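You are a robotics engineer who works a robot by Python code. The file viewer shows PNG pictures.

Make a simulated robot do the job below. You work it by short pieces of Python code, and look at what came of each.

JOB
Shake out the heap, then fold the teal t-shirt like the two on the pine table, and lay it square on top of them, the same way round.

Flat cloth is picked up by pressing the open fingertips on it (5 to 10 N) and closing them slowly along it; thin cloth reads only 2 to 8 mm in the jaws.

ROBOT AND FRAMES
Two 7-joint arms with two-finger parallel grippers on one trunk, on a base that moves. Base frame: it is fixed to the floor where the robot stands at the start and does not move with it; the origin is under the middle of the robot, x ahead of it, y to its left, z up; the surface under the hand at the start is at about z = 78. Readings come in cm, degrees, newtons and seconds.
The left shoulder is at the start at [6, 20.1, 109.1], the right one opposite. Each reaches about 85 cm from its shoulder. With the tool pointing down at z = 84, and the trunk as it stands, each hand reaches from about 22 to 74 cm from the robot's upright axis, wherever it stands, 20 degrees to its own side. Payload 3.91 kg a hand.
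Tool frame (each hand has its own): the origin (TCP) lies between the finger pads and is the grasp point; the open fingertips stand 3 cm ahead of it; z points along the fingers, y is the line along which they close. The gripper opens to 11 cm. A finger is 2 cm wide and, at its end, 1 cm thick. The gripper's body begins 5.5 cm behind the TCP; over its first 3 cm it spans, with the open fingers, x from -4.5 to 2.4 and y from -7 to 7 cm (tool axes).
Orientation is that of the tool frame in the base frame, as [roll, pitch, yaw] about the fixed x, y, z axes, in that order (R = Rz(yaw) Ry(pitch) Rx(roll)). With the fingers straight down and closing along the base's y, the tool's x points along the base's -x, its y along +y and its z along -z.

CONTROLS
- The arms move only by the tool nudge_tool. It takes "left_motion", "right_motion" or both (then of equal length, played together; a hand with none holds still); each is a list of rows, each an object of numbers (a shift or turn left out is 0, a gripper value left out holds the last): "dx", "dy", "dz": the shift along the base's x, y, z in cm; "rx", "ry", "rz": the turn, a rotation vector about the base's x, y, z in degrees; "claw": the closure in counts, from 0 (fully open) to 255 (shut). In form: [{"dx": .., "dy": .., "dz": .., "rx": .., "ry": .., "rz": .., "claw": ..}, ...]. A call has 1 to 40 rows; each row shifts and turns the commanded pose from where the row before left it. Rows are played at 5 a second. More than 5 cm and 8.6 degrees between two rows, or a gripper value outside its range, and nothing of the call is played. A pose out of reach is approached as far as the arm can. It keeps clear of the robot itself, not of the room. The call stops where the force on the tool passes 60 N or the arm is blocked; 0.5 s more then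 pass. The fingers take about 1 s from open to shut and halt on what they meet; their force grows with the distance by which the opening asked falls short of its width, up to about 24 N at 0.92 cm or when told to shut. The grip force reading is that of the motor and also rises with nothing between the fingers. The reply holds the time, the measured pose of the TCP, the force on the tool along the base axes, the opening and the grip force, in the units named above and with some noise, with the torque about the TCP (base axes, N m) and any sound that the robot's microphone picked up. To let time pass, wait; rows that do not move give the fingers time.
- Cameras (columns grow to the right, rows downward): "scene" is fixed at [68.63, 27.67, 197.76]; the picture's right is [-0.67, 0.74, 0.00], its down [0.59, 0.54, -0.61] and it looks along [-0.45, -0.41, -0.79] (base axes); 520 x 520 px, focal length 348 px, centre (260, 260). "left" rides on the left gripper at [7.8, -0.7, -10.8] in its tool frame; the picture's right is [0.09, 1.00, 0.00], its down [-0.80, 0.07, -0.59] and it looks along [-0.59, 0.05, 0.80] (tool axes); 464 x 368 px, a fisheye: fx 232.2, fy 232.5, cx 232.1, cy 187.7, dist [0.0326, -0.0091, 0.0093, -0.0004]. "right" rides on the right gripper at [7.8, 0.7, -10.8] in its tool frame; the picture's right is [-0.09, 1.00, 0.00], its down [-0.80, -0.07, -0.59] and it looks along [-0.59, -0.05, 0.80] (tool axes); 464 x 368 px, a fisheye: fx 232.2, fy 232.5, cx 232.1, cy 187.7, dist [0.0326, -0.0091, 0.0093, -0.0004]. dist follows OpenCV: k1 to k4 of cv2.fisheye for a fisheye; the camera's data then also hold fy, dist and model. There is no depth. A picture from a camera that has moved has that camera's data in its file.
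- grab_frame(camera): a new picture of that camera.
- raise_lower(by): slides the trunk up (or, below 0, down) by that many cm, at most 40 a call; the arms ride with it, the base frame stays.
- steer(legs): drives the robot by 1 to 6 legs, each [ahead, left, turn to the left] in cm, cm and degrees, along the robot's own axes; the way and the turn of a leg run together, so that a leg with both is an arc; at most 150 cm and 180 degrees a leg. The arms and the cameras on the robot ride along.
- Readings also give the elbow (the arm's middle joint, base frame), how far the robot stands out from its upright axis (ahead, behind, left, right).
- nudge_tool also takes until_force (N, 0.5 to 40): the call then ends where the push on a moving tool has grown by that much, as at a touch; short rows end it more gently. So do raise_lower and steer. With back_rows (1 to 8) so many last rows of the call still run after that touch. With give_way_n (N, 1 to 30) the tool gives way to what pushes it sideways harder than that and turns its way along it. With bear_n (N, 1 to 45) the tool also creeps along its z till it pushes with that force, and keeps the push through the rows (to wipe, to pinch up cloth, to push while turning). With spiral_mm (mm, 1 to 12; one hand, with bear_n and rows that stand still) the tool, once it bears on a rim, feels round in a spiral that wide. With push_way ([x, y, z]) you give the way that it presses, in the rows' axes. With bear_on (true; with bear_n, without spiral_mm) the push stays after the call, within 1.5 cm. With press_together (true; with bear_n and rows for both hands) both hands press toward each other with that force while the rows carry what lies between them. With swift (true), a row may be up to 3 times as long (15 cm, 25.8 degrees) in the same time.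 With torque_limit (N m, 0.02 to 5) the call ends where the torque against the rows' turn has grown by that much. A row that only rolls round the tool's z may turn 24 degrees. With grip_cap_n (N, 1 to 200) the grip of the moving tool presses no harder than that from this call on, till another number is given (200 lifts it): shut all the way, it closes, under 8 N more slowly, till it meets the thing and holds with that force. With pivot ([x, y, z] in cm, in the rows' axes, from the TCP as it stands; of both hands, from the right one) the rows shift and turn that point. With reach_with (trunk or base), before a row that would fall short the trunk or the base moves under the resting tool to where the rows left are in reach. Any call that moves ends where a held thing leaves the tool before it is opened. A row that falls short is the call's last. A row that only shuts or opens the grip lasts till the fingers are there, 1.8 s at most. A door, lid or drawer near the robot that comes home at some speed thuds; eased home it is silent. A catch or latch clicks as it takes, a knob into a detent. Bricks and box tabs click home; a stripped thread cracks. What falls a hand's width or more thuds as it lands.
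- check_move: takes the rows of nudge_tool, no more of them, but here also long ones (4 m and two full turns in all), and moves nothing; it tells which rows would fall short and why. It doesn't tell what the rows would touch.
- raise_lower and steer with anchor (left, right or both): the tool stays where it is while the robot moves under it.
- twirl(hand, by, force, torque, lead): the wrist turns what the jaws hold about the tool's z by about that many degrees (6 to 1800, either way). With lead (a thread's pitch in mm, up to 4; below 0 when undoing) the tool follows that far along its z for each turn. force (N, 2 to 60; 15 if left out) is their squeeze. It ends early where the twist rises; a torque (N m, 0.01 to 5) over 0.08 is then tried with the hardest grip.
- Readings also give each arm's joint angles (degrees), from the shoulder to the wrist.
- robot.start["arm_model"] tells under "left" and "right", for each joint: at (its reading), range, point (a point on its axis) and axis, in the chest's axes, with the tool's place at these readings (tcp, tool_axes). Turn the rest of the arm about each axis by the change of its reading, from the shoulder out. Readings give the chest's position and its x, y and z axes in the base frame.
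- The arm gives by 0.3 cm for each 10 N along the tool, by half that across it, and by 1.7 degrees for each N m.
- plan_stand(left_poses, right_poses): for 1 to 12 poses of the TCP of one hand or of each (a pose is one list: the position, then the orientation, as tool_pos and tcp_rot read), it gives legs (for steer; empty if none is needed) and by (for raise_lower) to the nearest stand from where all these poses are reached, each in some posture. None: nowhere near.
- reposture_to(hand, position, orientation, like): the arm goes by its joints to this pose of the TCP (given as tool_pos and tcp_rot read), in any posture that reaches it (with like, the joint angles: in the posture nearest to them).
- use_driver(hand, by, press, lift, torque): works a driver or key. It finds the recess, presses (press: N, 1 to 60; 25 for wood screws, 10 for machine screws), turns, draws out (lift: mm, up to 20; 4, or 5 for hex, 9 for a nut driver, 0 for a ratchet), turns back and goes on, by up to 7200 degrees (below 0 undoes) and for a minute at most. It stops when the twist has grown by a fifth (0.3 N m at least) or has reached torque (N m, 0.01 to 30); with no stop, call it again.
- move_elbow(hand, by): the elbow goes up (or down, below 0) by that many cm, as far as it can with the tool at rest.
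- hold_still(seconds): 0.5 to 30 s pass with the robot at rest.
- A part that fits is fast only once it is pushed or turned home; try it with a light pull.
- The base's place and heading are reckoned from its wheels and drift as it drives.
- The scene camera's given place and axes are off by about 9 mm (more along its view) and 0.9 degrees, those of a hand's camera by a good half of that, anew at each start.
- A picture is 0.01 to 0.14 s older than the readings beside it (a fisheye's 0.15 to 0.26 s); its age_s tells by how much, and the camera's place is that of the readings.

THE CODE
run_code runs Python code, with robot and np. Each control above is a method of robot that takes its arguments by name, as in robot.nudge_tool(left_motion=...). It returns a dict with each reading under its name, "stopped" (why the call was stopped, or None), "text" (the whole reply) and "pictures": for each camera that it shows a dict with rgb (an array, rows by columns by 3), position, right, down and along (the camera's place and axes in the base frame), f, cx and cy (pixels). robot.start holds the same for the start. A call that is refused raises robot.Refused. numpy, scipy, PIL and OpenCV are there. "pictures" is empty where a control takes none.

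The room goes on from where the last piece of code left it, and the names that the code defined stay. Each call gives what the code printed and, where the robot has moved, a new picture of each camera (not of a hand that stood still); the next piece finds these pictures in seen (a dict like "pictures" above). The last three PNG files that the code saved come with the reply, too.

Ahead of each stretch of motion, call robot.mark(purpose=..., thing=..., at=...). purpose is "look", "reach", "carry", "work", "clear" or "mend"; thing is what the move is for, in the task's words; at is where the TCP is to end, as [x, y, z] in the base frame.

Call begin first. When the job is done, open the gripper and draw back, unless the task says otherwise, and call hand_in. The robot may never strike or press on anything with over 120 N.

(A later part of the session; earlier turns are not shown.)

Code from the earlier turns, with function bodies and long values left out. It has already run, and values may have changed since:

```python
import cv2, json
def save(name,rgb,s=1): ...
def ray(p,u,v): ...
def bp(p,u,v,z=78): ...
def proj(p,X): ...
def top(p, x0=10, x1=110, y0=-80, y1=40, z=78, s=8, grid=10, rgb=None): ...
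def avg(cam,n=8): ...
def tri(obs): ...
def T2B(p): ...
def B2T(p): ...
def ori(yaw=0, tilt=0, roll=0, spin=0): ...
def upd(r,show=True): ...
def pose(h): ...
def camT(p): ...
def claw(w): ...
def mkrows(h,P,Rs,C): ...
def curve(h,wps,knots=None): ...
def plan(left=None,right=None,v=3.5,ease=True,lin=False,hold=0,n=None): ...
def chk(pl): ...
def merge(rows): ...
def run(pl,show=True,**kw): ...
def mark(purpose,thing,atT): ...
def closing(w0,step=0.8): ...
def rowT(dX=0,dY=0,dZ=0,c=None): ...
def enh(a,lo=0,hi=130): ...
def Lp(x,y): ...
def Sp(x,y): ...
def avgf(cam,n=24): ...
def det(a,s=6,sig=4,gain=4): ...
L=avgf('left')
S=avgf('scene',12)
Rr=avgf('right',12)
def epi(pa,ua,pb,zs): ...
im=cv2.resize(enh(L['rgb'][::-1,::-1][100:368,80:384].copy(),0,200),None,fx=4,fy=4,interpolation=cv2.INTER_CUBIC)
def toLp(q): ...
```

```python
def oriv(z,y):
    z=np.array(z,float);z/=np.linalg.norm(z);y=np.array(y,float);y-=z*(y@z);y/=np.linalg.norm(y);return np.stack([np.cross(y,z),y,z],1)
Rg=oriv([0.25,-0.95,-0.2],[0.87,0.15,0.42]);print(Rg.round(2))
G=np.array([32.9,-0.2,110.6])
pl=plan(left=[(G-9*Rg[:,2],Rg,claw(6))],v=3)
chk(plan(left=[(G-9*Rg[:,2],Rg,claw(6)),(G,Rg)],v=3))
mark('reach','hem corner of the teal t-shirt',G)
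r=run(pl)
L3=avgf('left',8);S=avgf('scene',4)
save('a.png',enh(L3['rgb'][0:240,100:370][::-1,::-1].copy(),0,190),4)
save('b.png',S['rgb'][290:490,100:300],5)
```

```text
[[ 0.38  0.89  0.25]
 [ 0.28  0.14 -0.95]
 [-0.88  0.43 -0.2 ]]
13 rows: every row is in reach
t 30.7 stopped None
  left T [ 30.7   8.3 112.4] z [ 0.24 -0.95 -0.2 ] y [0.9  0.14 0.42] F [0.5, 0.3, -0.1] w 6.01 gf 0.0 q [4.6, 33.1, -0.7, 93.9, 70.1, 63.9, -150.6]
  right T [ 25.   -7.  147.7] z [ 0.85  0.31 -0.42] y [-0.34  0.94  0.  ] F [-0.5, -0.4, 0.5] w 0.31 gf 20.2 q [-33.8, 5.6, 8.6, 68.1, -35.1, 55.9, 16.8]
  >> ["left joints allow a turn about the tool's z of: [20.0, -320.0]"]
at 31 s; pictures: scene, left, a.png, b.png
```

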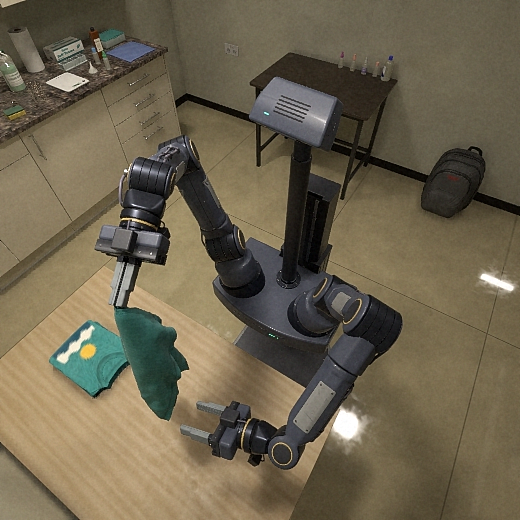

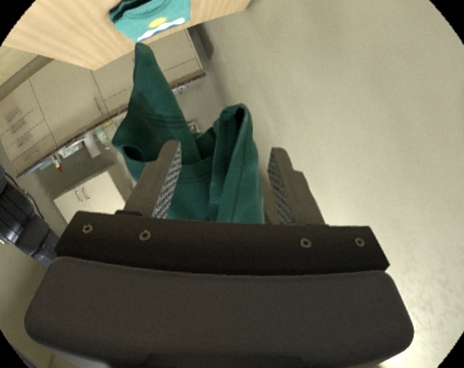

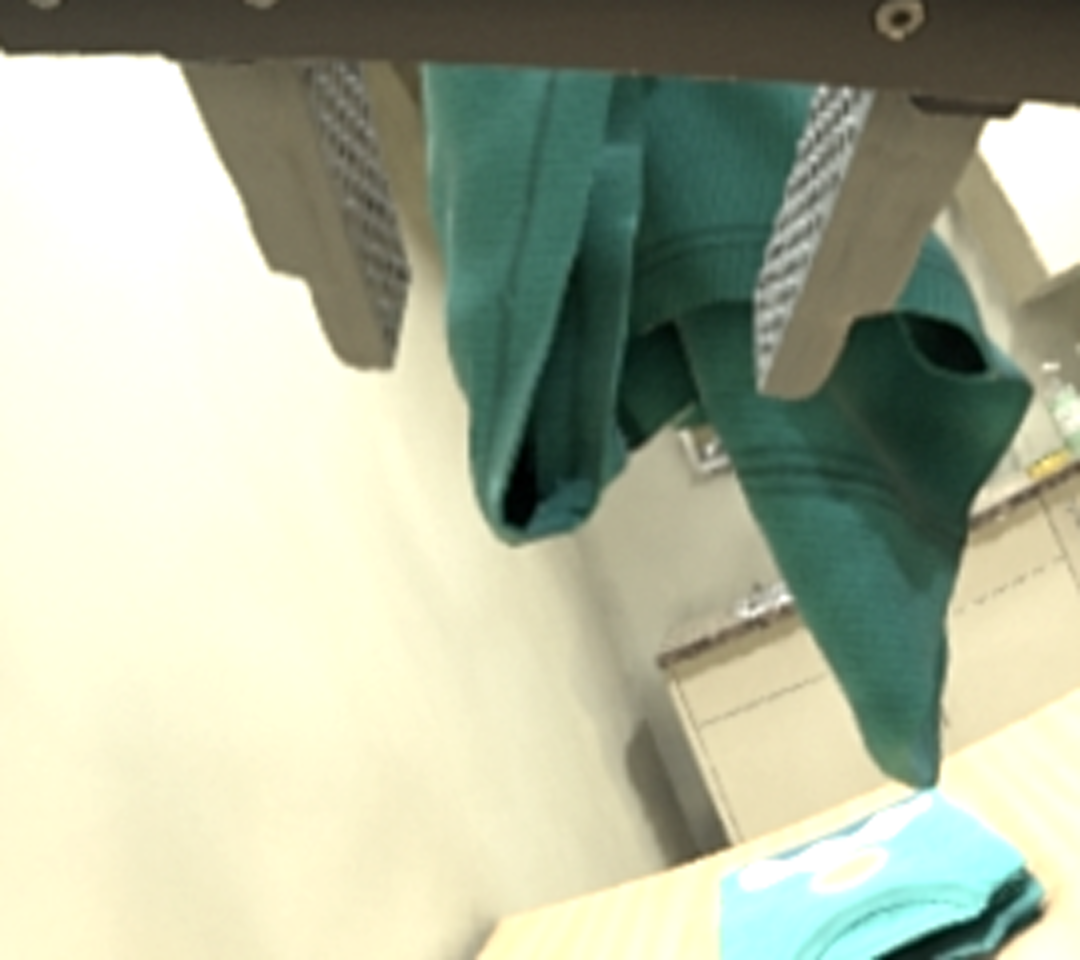

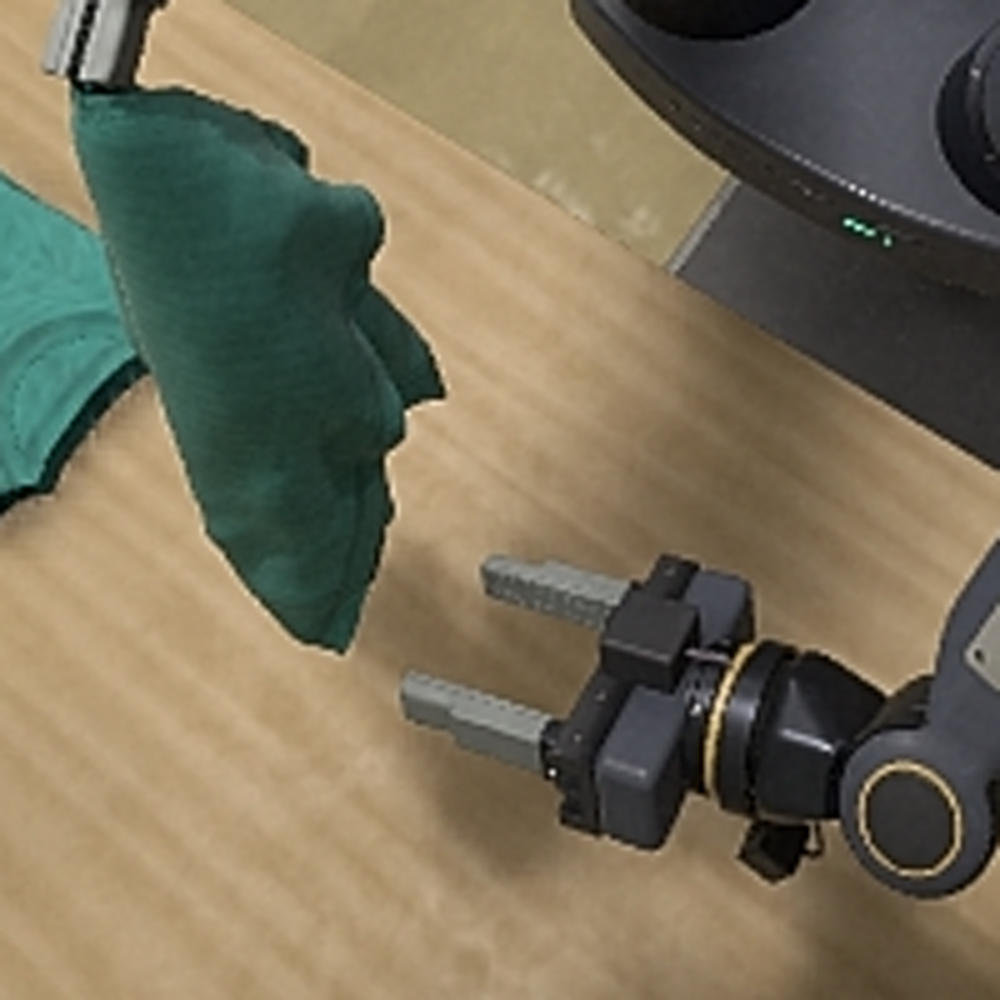

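```python
def fl(x,y,x1=370,y1=240,s=4): return (x1-1-((x+.5)/s-.5),y1-1-((y+.5)/s-.5))
tip,e=tri([(L3,*fl(510,540)),(L,*Lp(510,703)),(S,*Sp(437,760))]);print(tip,e)
print(tri([(L3,*fl(510,540)),(L,*Lp(510,703))]))
print('inner',tri([(L3,*fl(588,515)),(L,*Lp(556,710))]))
p,R=pose('left');print('tool coords',R.T@(tip-p),R.T@(G-p))
print('lowest',tri([(L3,*fl(925,785)),(L,*Lp(720,910))]))
```

```text
[3.410e+01 1.000e-01 1.091e+02] [0.31, 0.2, 0.18]
(array([ 34.5,  -0.9, 109. ]), [0.05, 0.05])
inner (array([ 32.7,  -1.9, 108.9]), [0.12, 0.12])
tool coords [1.91639931 0.52373237 9.3009744 ] [0.05808752 0.04358258 8.99092044]
lowest (array([ 26.8, -10.7,  96.9]), [0.05, 0.05])
at 31 s; pictures: none, as the robot has not moved
```

```python
p,R=pose('left');G=p+R@np.array([0.45,0.1,9.3]);print(G)
pl=plan(left=[(G,R,claw(6))],v=2)
pl['left_motion']+=[dict(claw=claw(3)),dict(claw=255),dict(claw=255)]
mark('reach','hem corner of the teal t-shirt',G)
r=run(pl)
for yaw,tilt,P_ in[(-70,50,[22,8,141]),(-80,45,[22,8,140]),(-80,40,[20,8,139]),(-60,50,[22,8,141])]:
    chk(plan(left=[([30,6,122],ori(-75,68,0,-10)),(P_,ori(yaw,tilt))]))
```

```text
[ 33.17213603  -0.37416269 110.21539912]
t 34.8 stopped None
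  left T [ 33.1  -0.4 110.2] z [ 0.24 -0.95 -0.2 ] y [0.89 0.14 0.42] F [0.4, 0.3, 0.2] w 0.31 gf 24.3 q [-2.6, 41.8, 2.5, 90.1, 76.3, 54.1, -153.4]
  right T [ 25.   -7.  147.7] z [ 0.85  0.31 -0.42] y [-0.34  0.94  0.  ] F [-0.5, -0.2, 0.5] w 0.31 gf 20.3 q [-33.8, 5.6, 8.6, 68.2, -35.1, 55.9, 16.8]
  >> ["left joints allow a turn about the tool's z of: [20.0, -320.0]"]
12 rows: every row is in reach
12 rows: every row is in reach
12 rows: every row is in reach
12 rows: every row is in reach
at 35 s; pictures: scene, left
```

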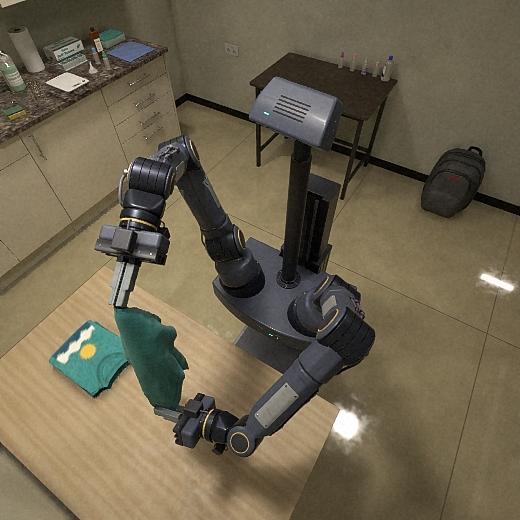

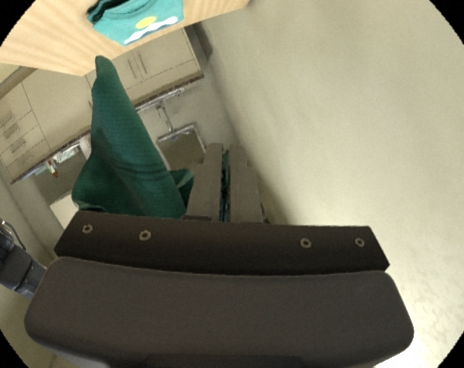

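```python
pl=plan(left=[([29,6,123],ori(-76,65,0,-10)),([22,10,141],ori(-80,45))],
        right=[([24,-14,141],ori(35,65)),([21,-19,127],ori(55,65))],v=3)
chk(pl)
mark('work','shake out the teal t-shirt',[22,10,141])
r=run(pl)
S=avgf('scene',4);save('a.png',S['rgb'][270:500,100:330],4)
```

```text
14 rows: every row is in reach
t 38.7 stopped None
  left T [ 22.1  10.1 141. ] z [ 0.13 -0.69 -0.71] y [0.98 0.17 0.  ] F [0.1, 0.0, -0.7] w 0.31 gf 23.8 q [-24.5, 18.7, -9.5, 47.1, 24.3, 99.0, -58.5]
  right T [ 21.  -18.9 127. ] z [ 0.52  0.74 -0.43] y [-0.82  0.57 -0.  ] F [-0.6, 0.7, 0.2] w 0.31 gf 20.5 q [-17.7, -5.2, -24.7, 101.3, 43.2, 58.2, -84.5]
  >> ["left joints allow a turn about the tool's z of: [120.0, -240.0]", "right joints allow a turn about the tool's z of: [250.0, -90.0]"]
at 39 s; pictures: scene, right, left, a.png
```

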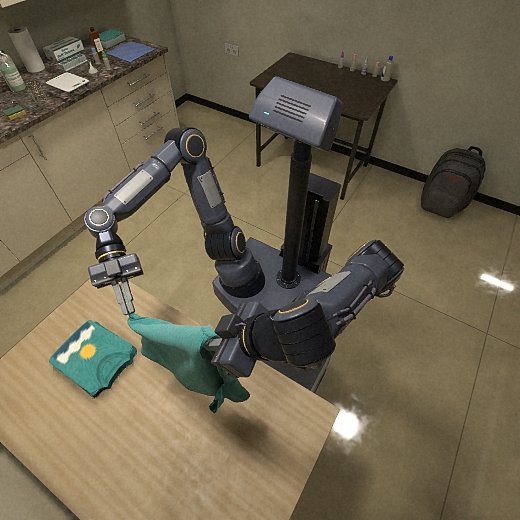

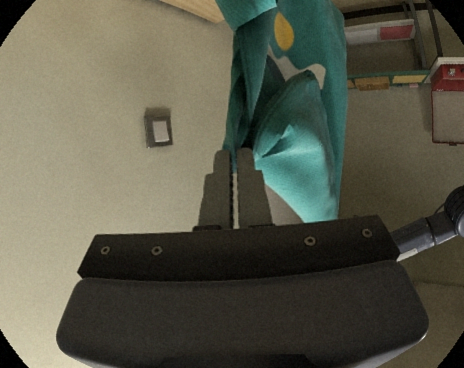

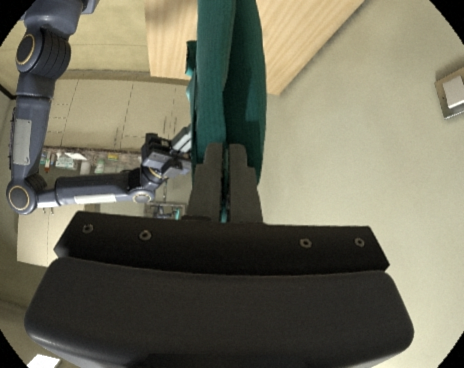

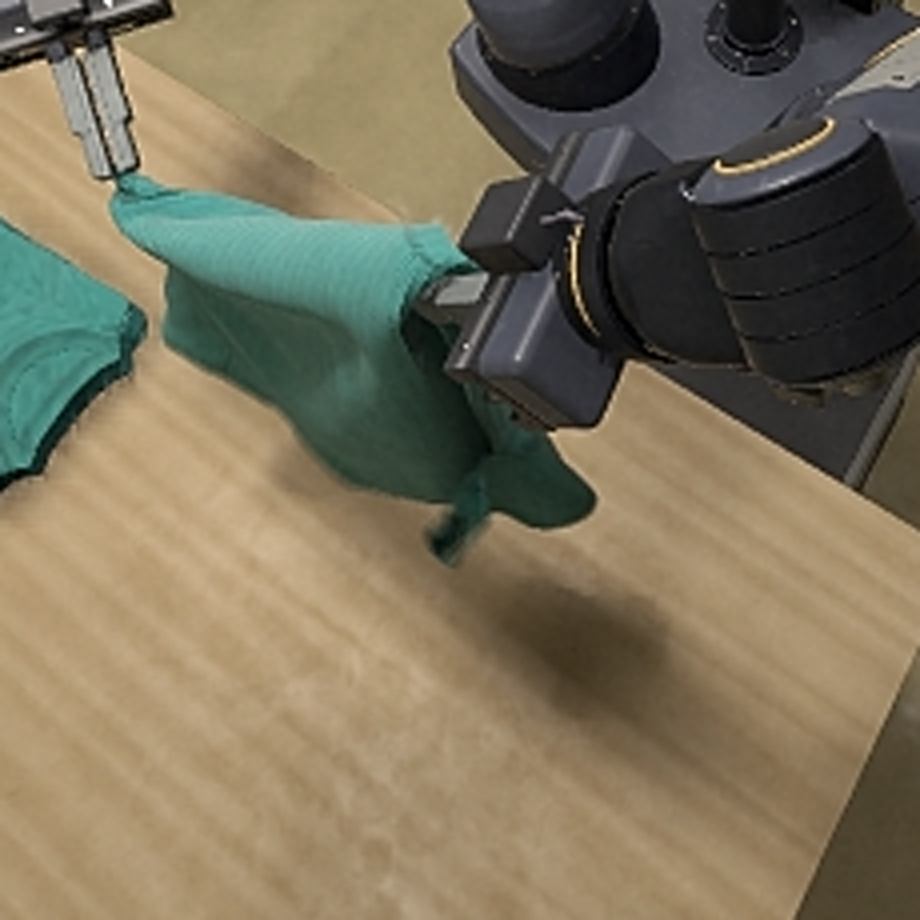

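```python
pl=plan(right=[([17,-19,113],ori(65,65),claw(7))],v=3)
pl['right_motion']=[dict(claw=claw(4))]+[dict(x,claw=claw(7)) for x in pl['right_motion']]+[dict(claw=claw(7))]*4
chk(pl)
mark('reach','other hem corner of the teal t-shirt',[17,-19,113])
r=run(pl)
Rr=avgf('right',6);S=avgf('scene',4)
save('a.png',enh(Rr['rgb'][0:240,100:370][::-1,::-1].copy(),0,190),4)
save('b.png',S['rgb'][270:500,100:330],4)
```

```text
12 rows: every row is in reach
t 44.4 stopped None
  left T [ 22.1  10.1 141. ] z [ 0.12 -0.69 -0.71] y [0.98 0.17 0.  ] F [0.1, 0.2, -0.8] w 0.31 gf 24.2 q [-24.5, 18.7, -9.5, 47.1, 24.3, 99.0, -58.5]
  right T [ 16.9 -19.  113. ] z [ 0.38  0.82 -0.42] y [-0.91  0.42  0.  ] F [-0.5, 0.2, -0.2] w 7.01 gf 0.1 q [-9.6, 4.6, -33.9, 117.6, 56.7, 65.6, -122.4]
  >> ["right joints allow a turn about the tool's z of: [290.0, -50.0]"]
at 45 s; pictures: scene, right, a.png, b.png
```

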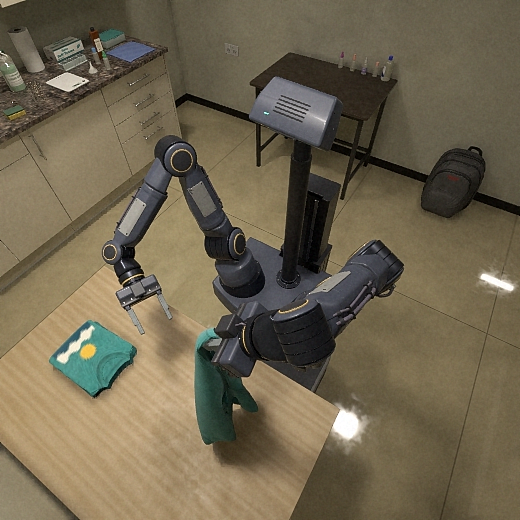

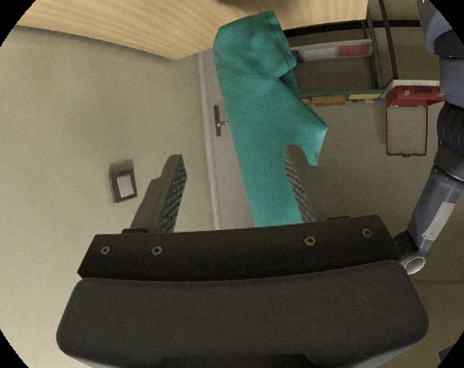

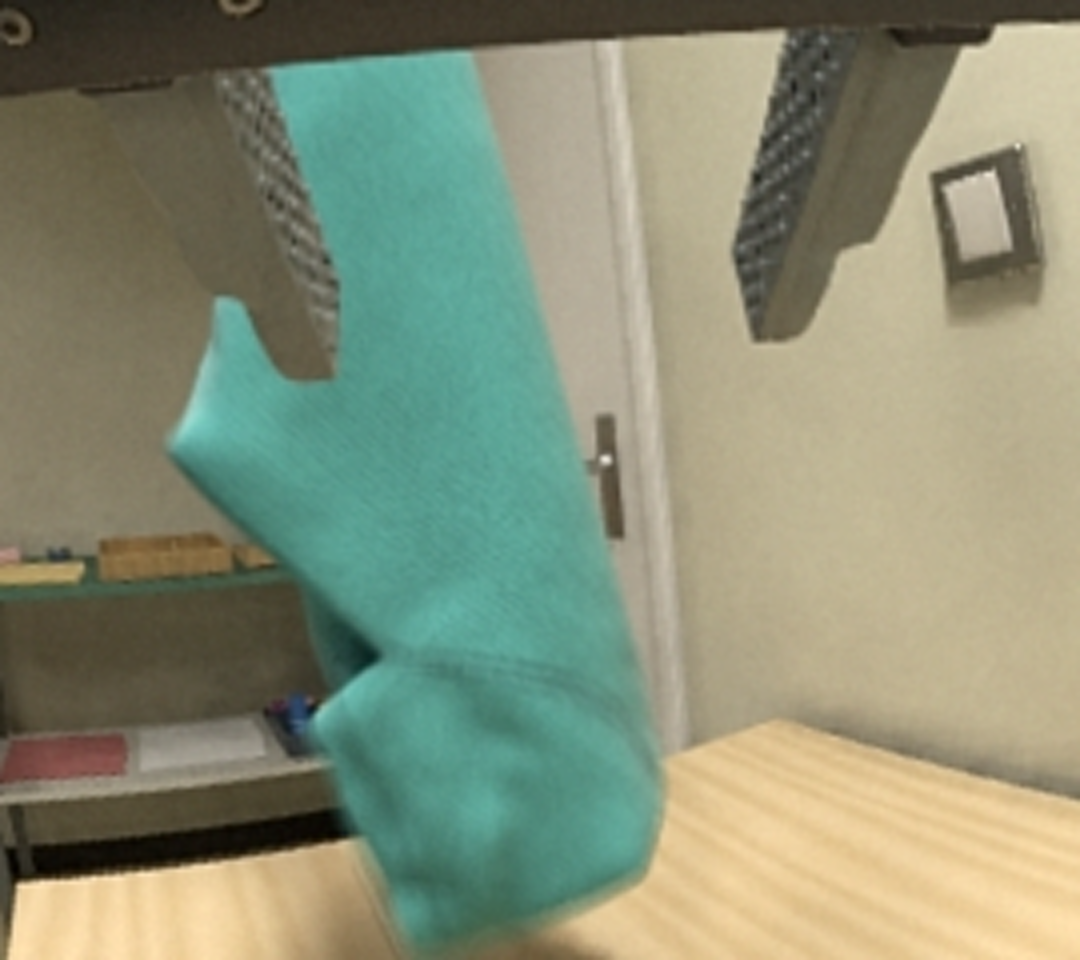

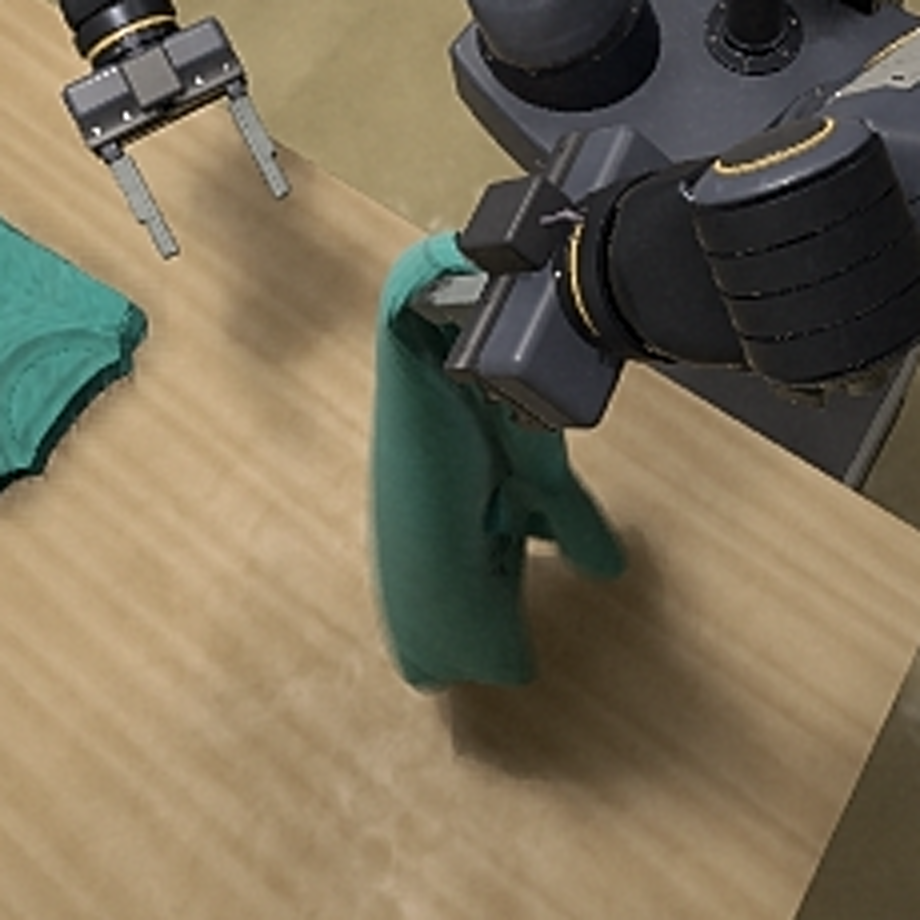

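```python
upd(robot.hold_still(seconds=3),False)
Rr=avgf('right',6);S=avgf('scene',4);L=avgf('left',4)
save('a.png',enh(Rr['rgb'][0:240,100:370][::-1,::-1].copy(),0,190),4)
save('b.png',enh(S['rgb'][270:500,100:330],0,170),4)
save('c.png',enh(L['rgb'][0:240,100:370][::-1,::-1].copy(),0,190),3)
```

```text
at 52 s; pictures: scene, a.png, b.png, c.png
```

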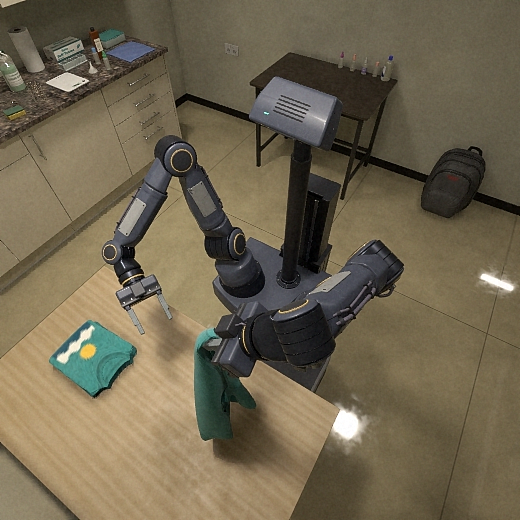

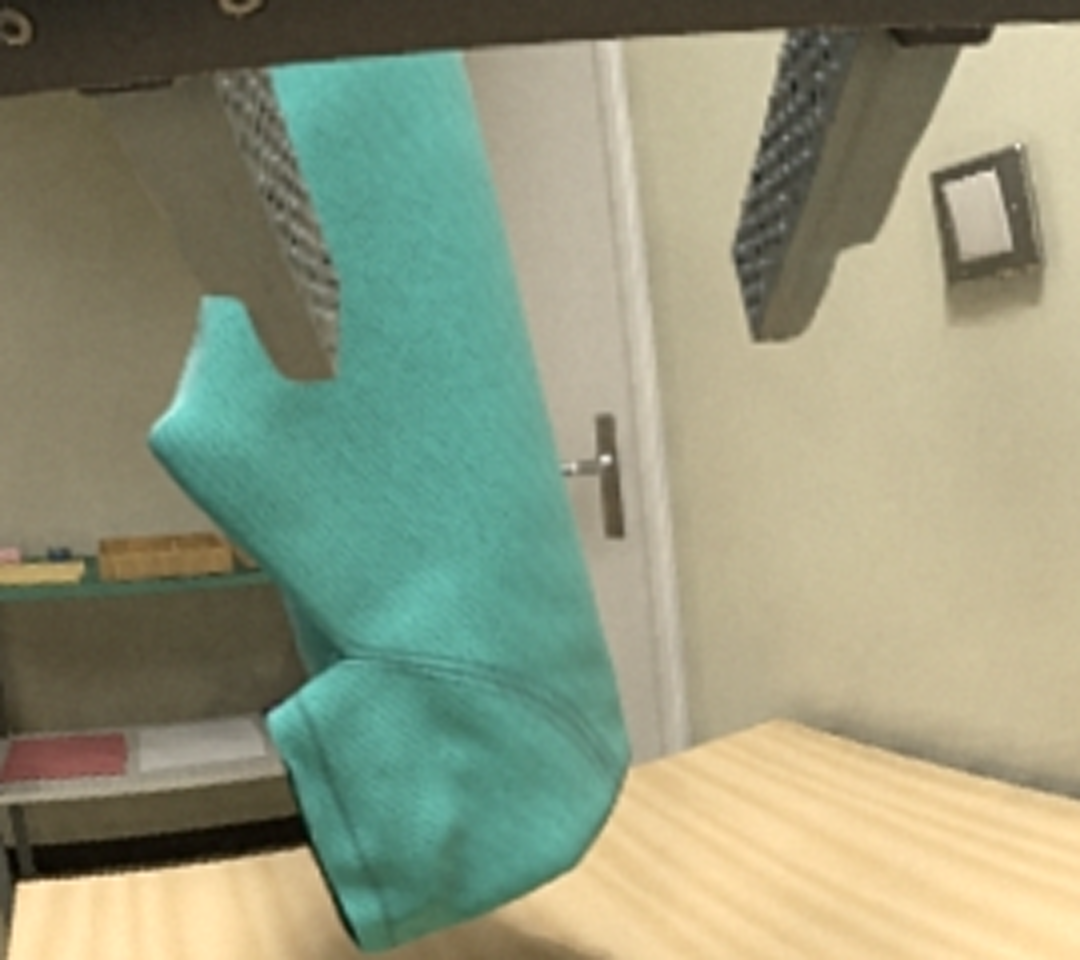

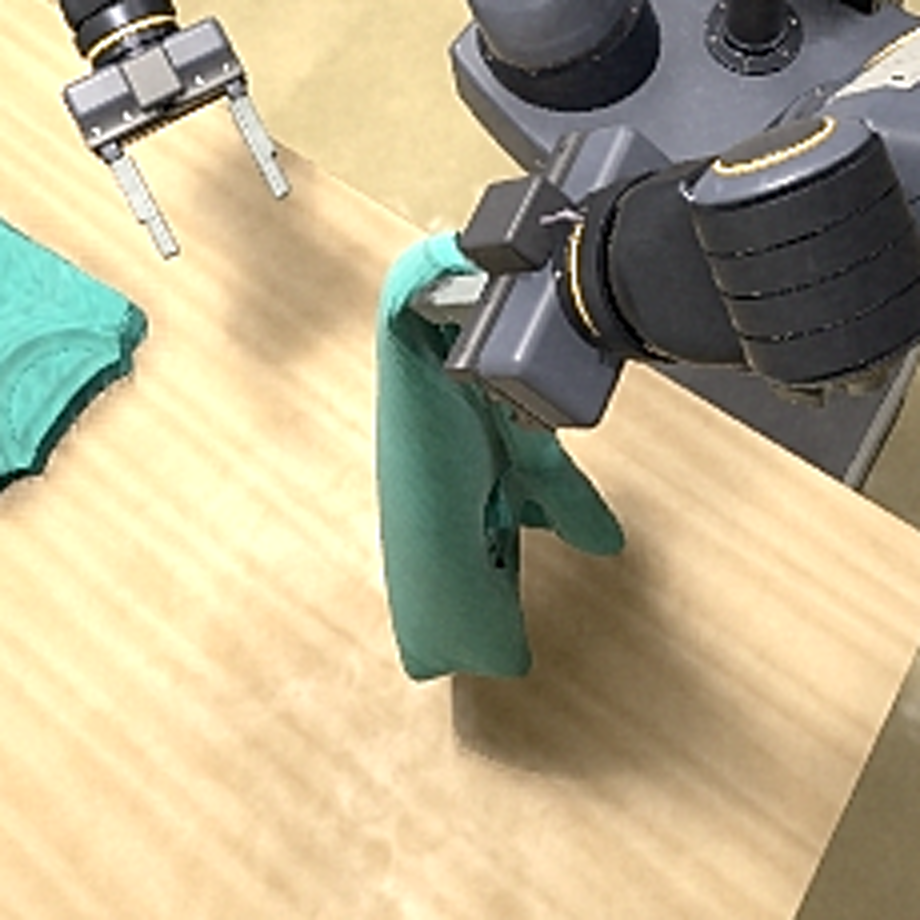

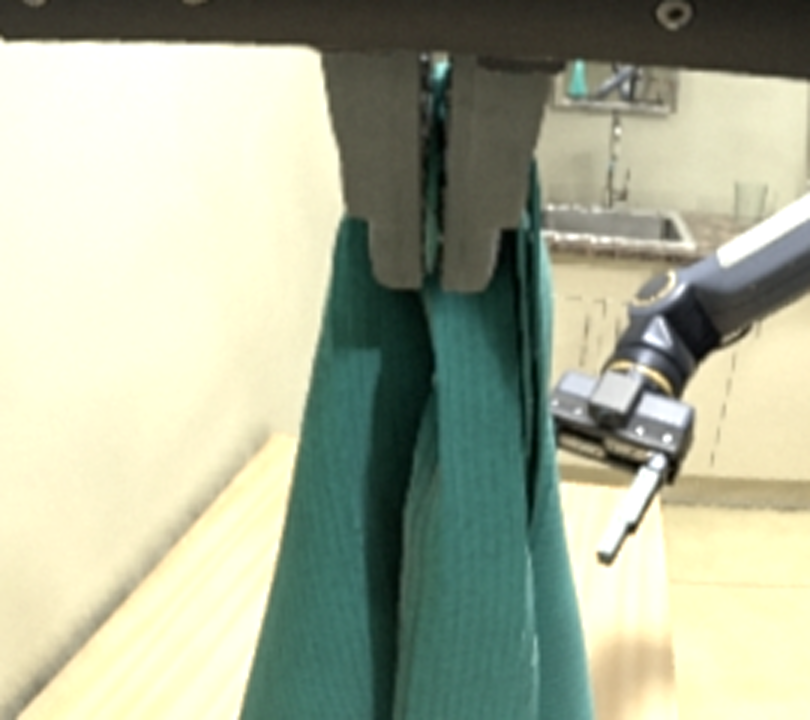

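```python
def Sq(x,y,x0=100,y0=270,s=4): return (x0+(x+.5)/s-.5,y0+(y+.5)/s-.5)
Rr=avgf('right',16);S=avgf('scene',16)
print(tri([(Rr,*fl(150,437)),(S,*Sq(622,545))]))
im=cv2.resize(enh(Rr['rgb'][0:240,100:370][::-1,::-1].copy(),0,200),None,fx=4,fy=4,interpolation=cv2.INTER_CUBIC)
for name,sp,col in [('tip',(622,545),(255,0,0)),('e1',(590,553),(0,0,255)),('e2',(548,527),(255,0,255)),('e3',(595,485),(255,255,0)),('e4',(555,435),(255,128,0))]:
    for X in epi(S,Sq(*sp),Rr,range(98,122,2)):
        q=proj(Rr,X)[0];q=(int((369-q[0]+.5)*4),int((239-q[1]+.5)*4));cv2.circle(im,q,2,col,-1)
        if int(round(X[2]))%4==0: cv2.putText(im,str(int(round(X[2]))),(q[0]+3,q[1]),0,.33,col,1)
    print(name,np.array(epi(S,Sq(*sp),L,(104,108,112,116))).round(1).tolist())
save('a.png',im[150:750,0:500],2)
save('b.png',det(S['f32'][360:450,200:270],12,3,4))
save('c.png',det(Rr['f32'][60:180,260:345][::-1,::-1].copy(),9,4,5))
```

```text
(array([ 16.6,  15.9, 108.9]), [3.66, 3.66])
tip [[19.3, 15.1, 104.0], [20.2, 15.7, 108.0], [21.0, 16.3, 112.0], [21.9, 16.9, 116.0]]
e1 [[20.8, 13.6, 104.0], [21.6, 14.2, 108.0], [22.4, 14.9, 112.0], [23.2, 15.6, 116.0]]
e2 [[20.9, 10.4, 104.0], [21.7, 11.2, 108.0], [22.5, 12.0, 112.0], [23.3, 12.8, 116.0]]
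e3 [[17.1, 11.5, 104.0], [18.0, 12.3, 108.0], [19.0, 13.0, 112.0], [20.0, 13.8, 116.0]]
e4 [[15.8, 7.4, 104.0], [16.8, 8.4, 108.0], [17.8, 9.3, 112.0], [18.8, 10.2, 116.0]]
at 52 s; pictures: a.png, b.png, c.png
```

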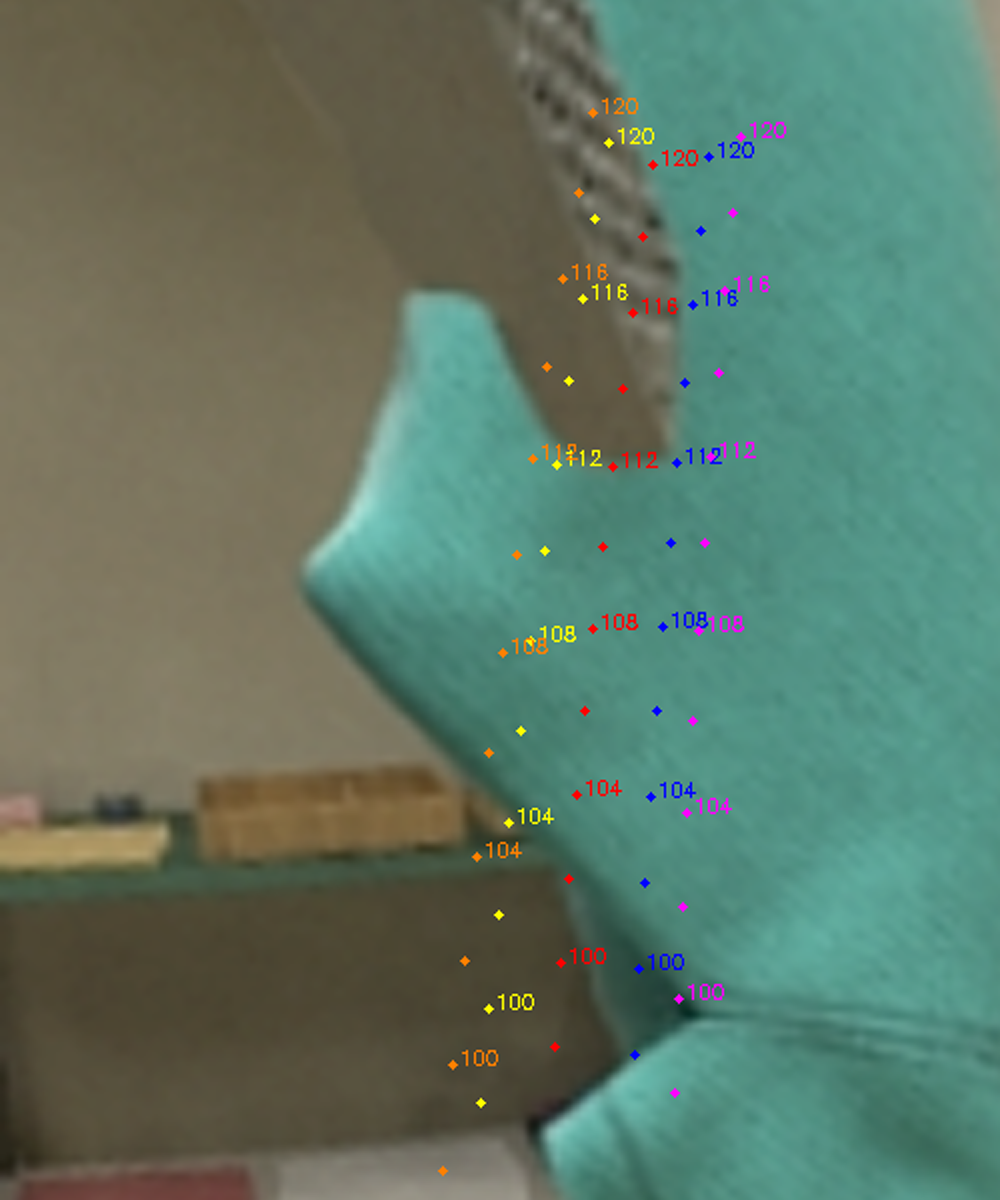

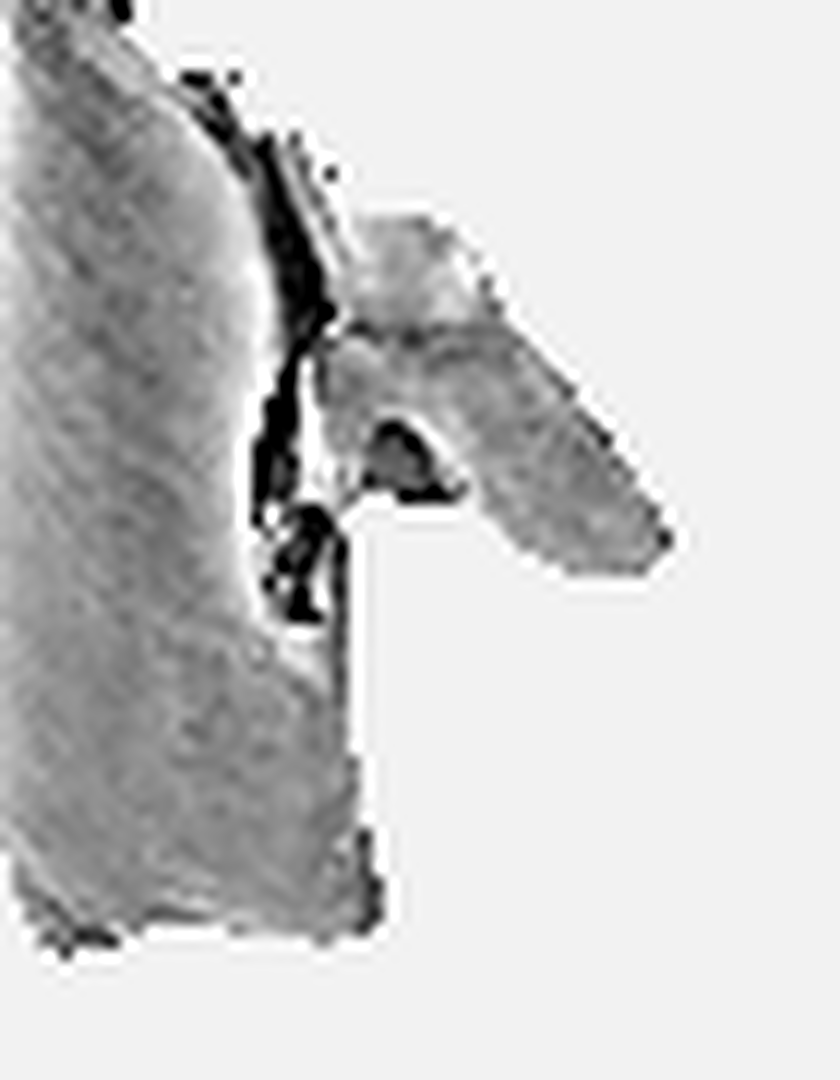

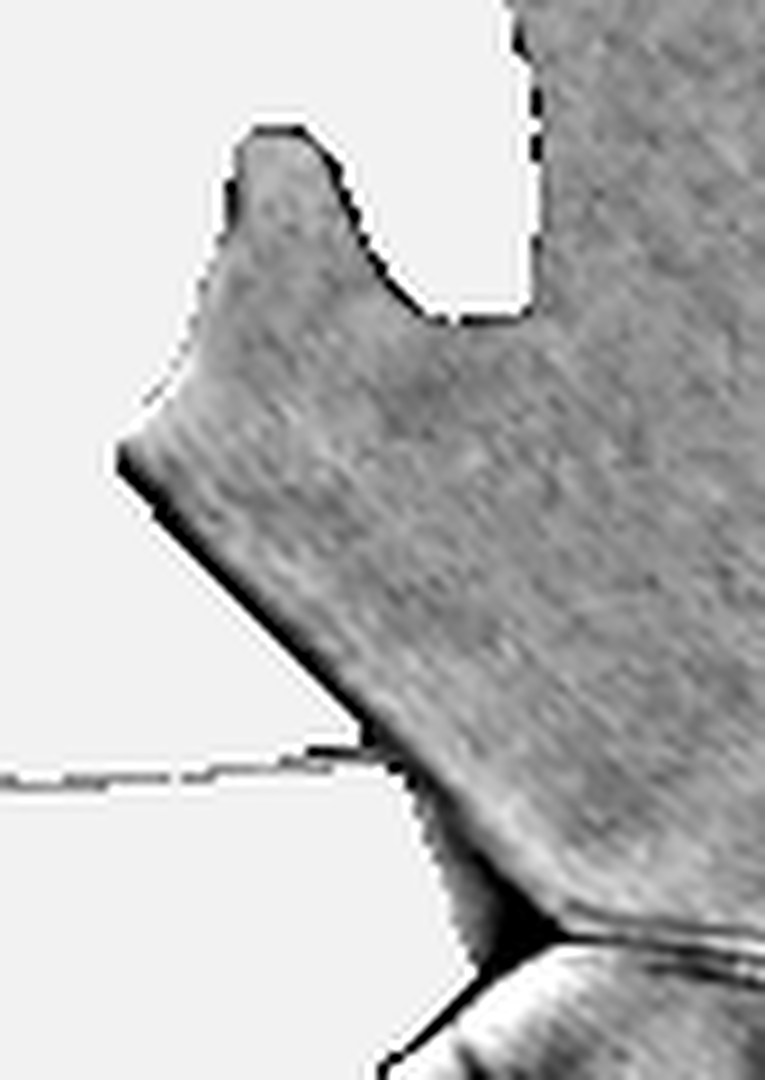

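```python
pl=plan(left=[([25,9,142],ori(-25,55)),([28,3,142],ori(25,62))],right=[([14,-19,111],ori(58,70)),([12,-17,110],ori(50,75))],v=3,hold=8)
chk(pl)
mark('reach','other hem corner of the teal t-shirt',[12,-17,110])
r=run(pl)
upd(robot.hold_still(seconds=2),False)
Rr=avgf('right',6);S=avgf('scene',4)
save('a.png',enh(Rr['rgb'][0:240,100:370][::-1,::-1].copy(),0,190),4)
save('b.png',enh(S['rgb'][270:500,100:330],0,170),4)
```

```text
30 rows: every row is in reach
t 58.6 stopped None
  left T [ 28.    2.9 142. ] z [ 0.8   0.37 -0.47] y [-0.42  0.91  0.  ] F [0.3, 0.0, -0.5] w 0.31 gf 24.0 q [-65.3, 31.9, -23.8, 55.6, -58.2, 80.4, 62.6]
  right T [ 12. -17. 110.] z [ 0.62  0.74 -0.26] y [-0.77  0.64  0.  ] F [-0.7, 0.3, 0.8] w 7.01 gf 0.1 q [-6.5, -2.2, -35.7, 140.6, 79.2, 56.3, -145.9]
  >> ["left joints allow a turn about the tool's z of: [230.0, -110.0]", "right joints allow a turn about the tool's z of: [310.0, -20.0]"]
at 61 s; pictures: scene, right, left, a.png, b.png
```

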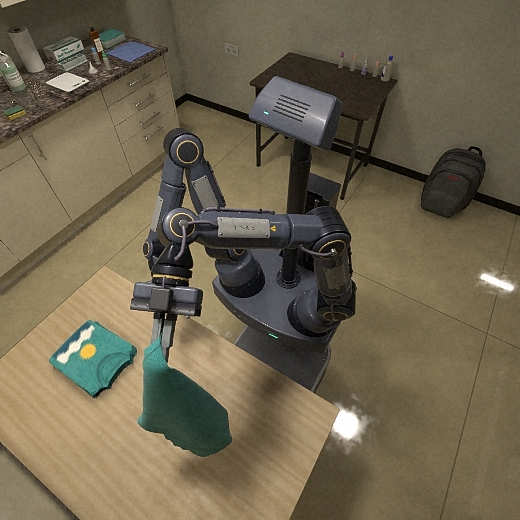

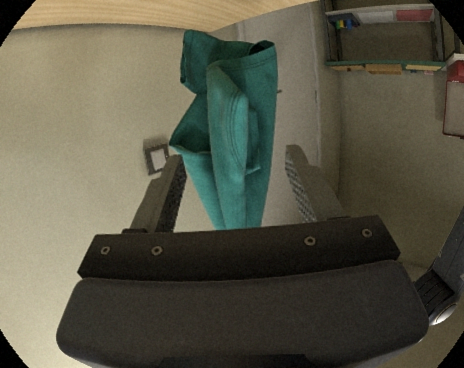

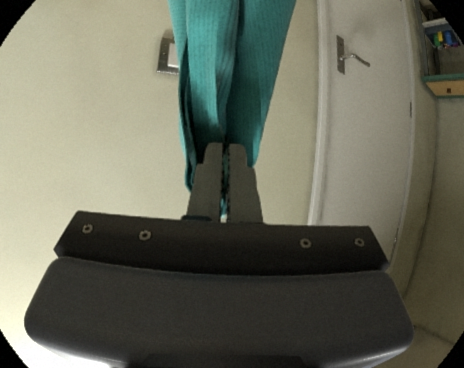

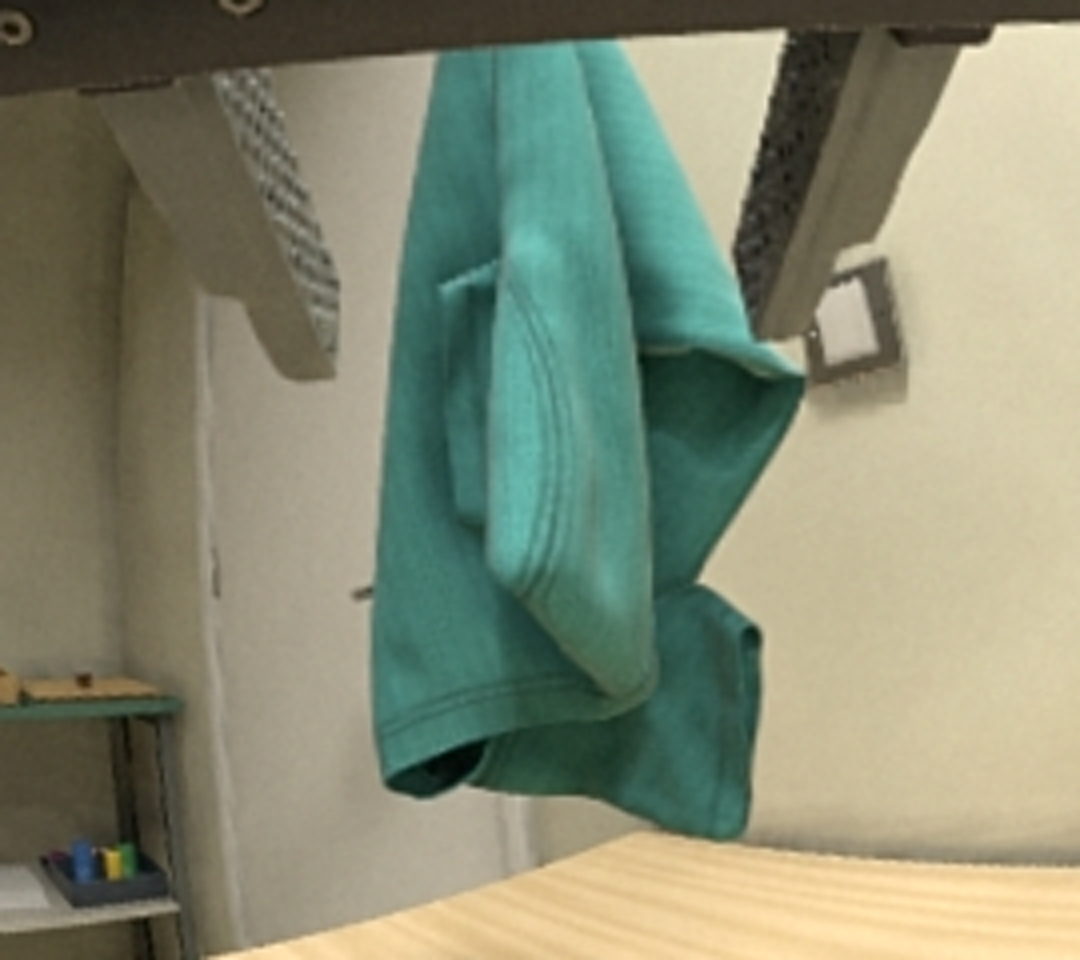

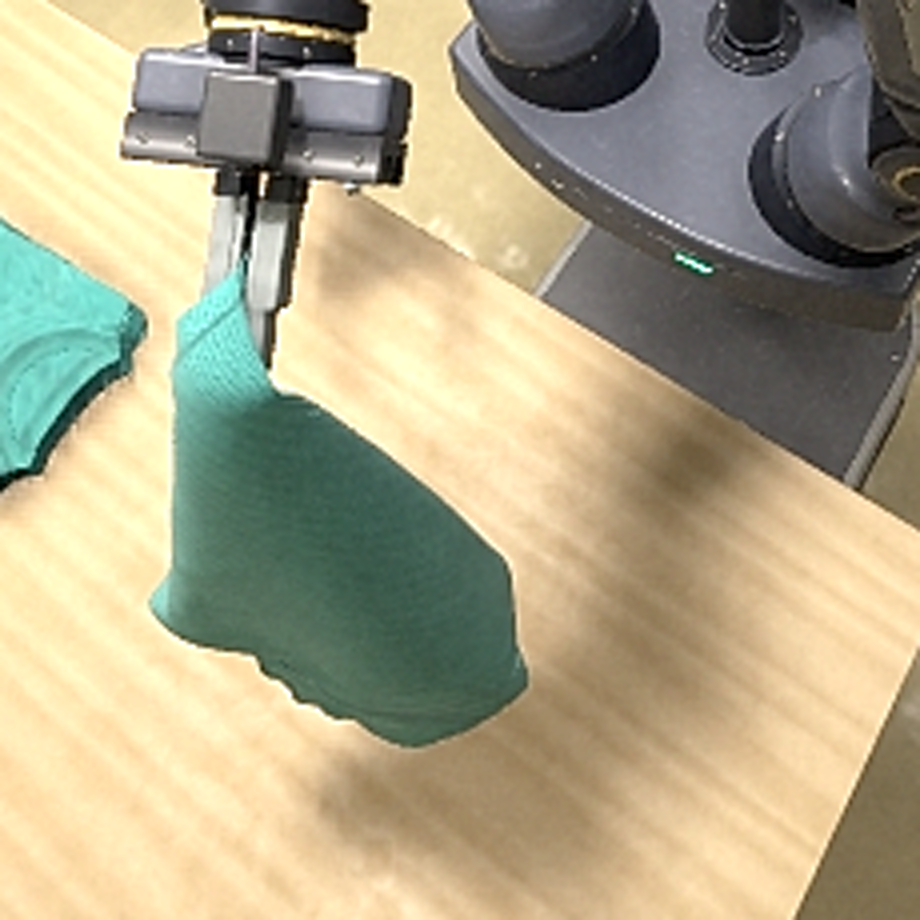

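```python
Rprev=Rr
Rr=avgf('right',16);S=avgf('scene',12);L=avgf('left',8)
print('corner',tri([(Rr,*fl(805,375)),(S,*Sq(150,605))]))
print('collar',tri([(Rr,*fl(385,780)),(S,*Sq(527,680))]))
im=cv2.resize(enh(Rr['rgb'][0:240,100:370][::-1,::-1].copy(),0,200),None,fx=4,fy=4,interpolation=cv2.INTER_CUBIC)
save('a.png',det(Rr['f32'][20:232,160:290][::-1,::-1].copy(),6,4,5))
save('b.png',det(S['f32'][330:465,125:245],8,3,4))
save('c.png',det(L['f32'][0:210,160:310][::-1,::-1].copy(),5,5,4))
```

```text
corner (array([ 38. ,  -4.8, 111.6]), [0.25, 0.25])
collar (array([27.4, 13.2, 94.7]), [0.65, 0.65])
at 62 s; pictures: a.png, b.png, c.png
```

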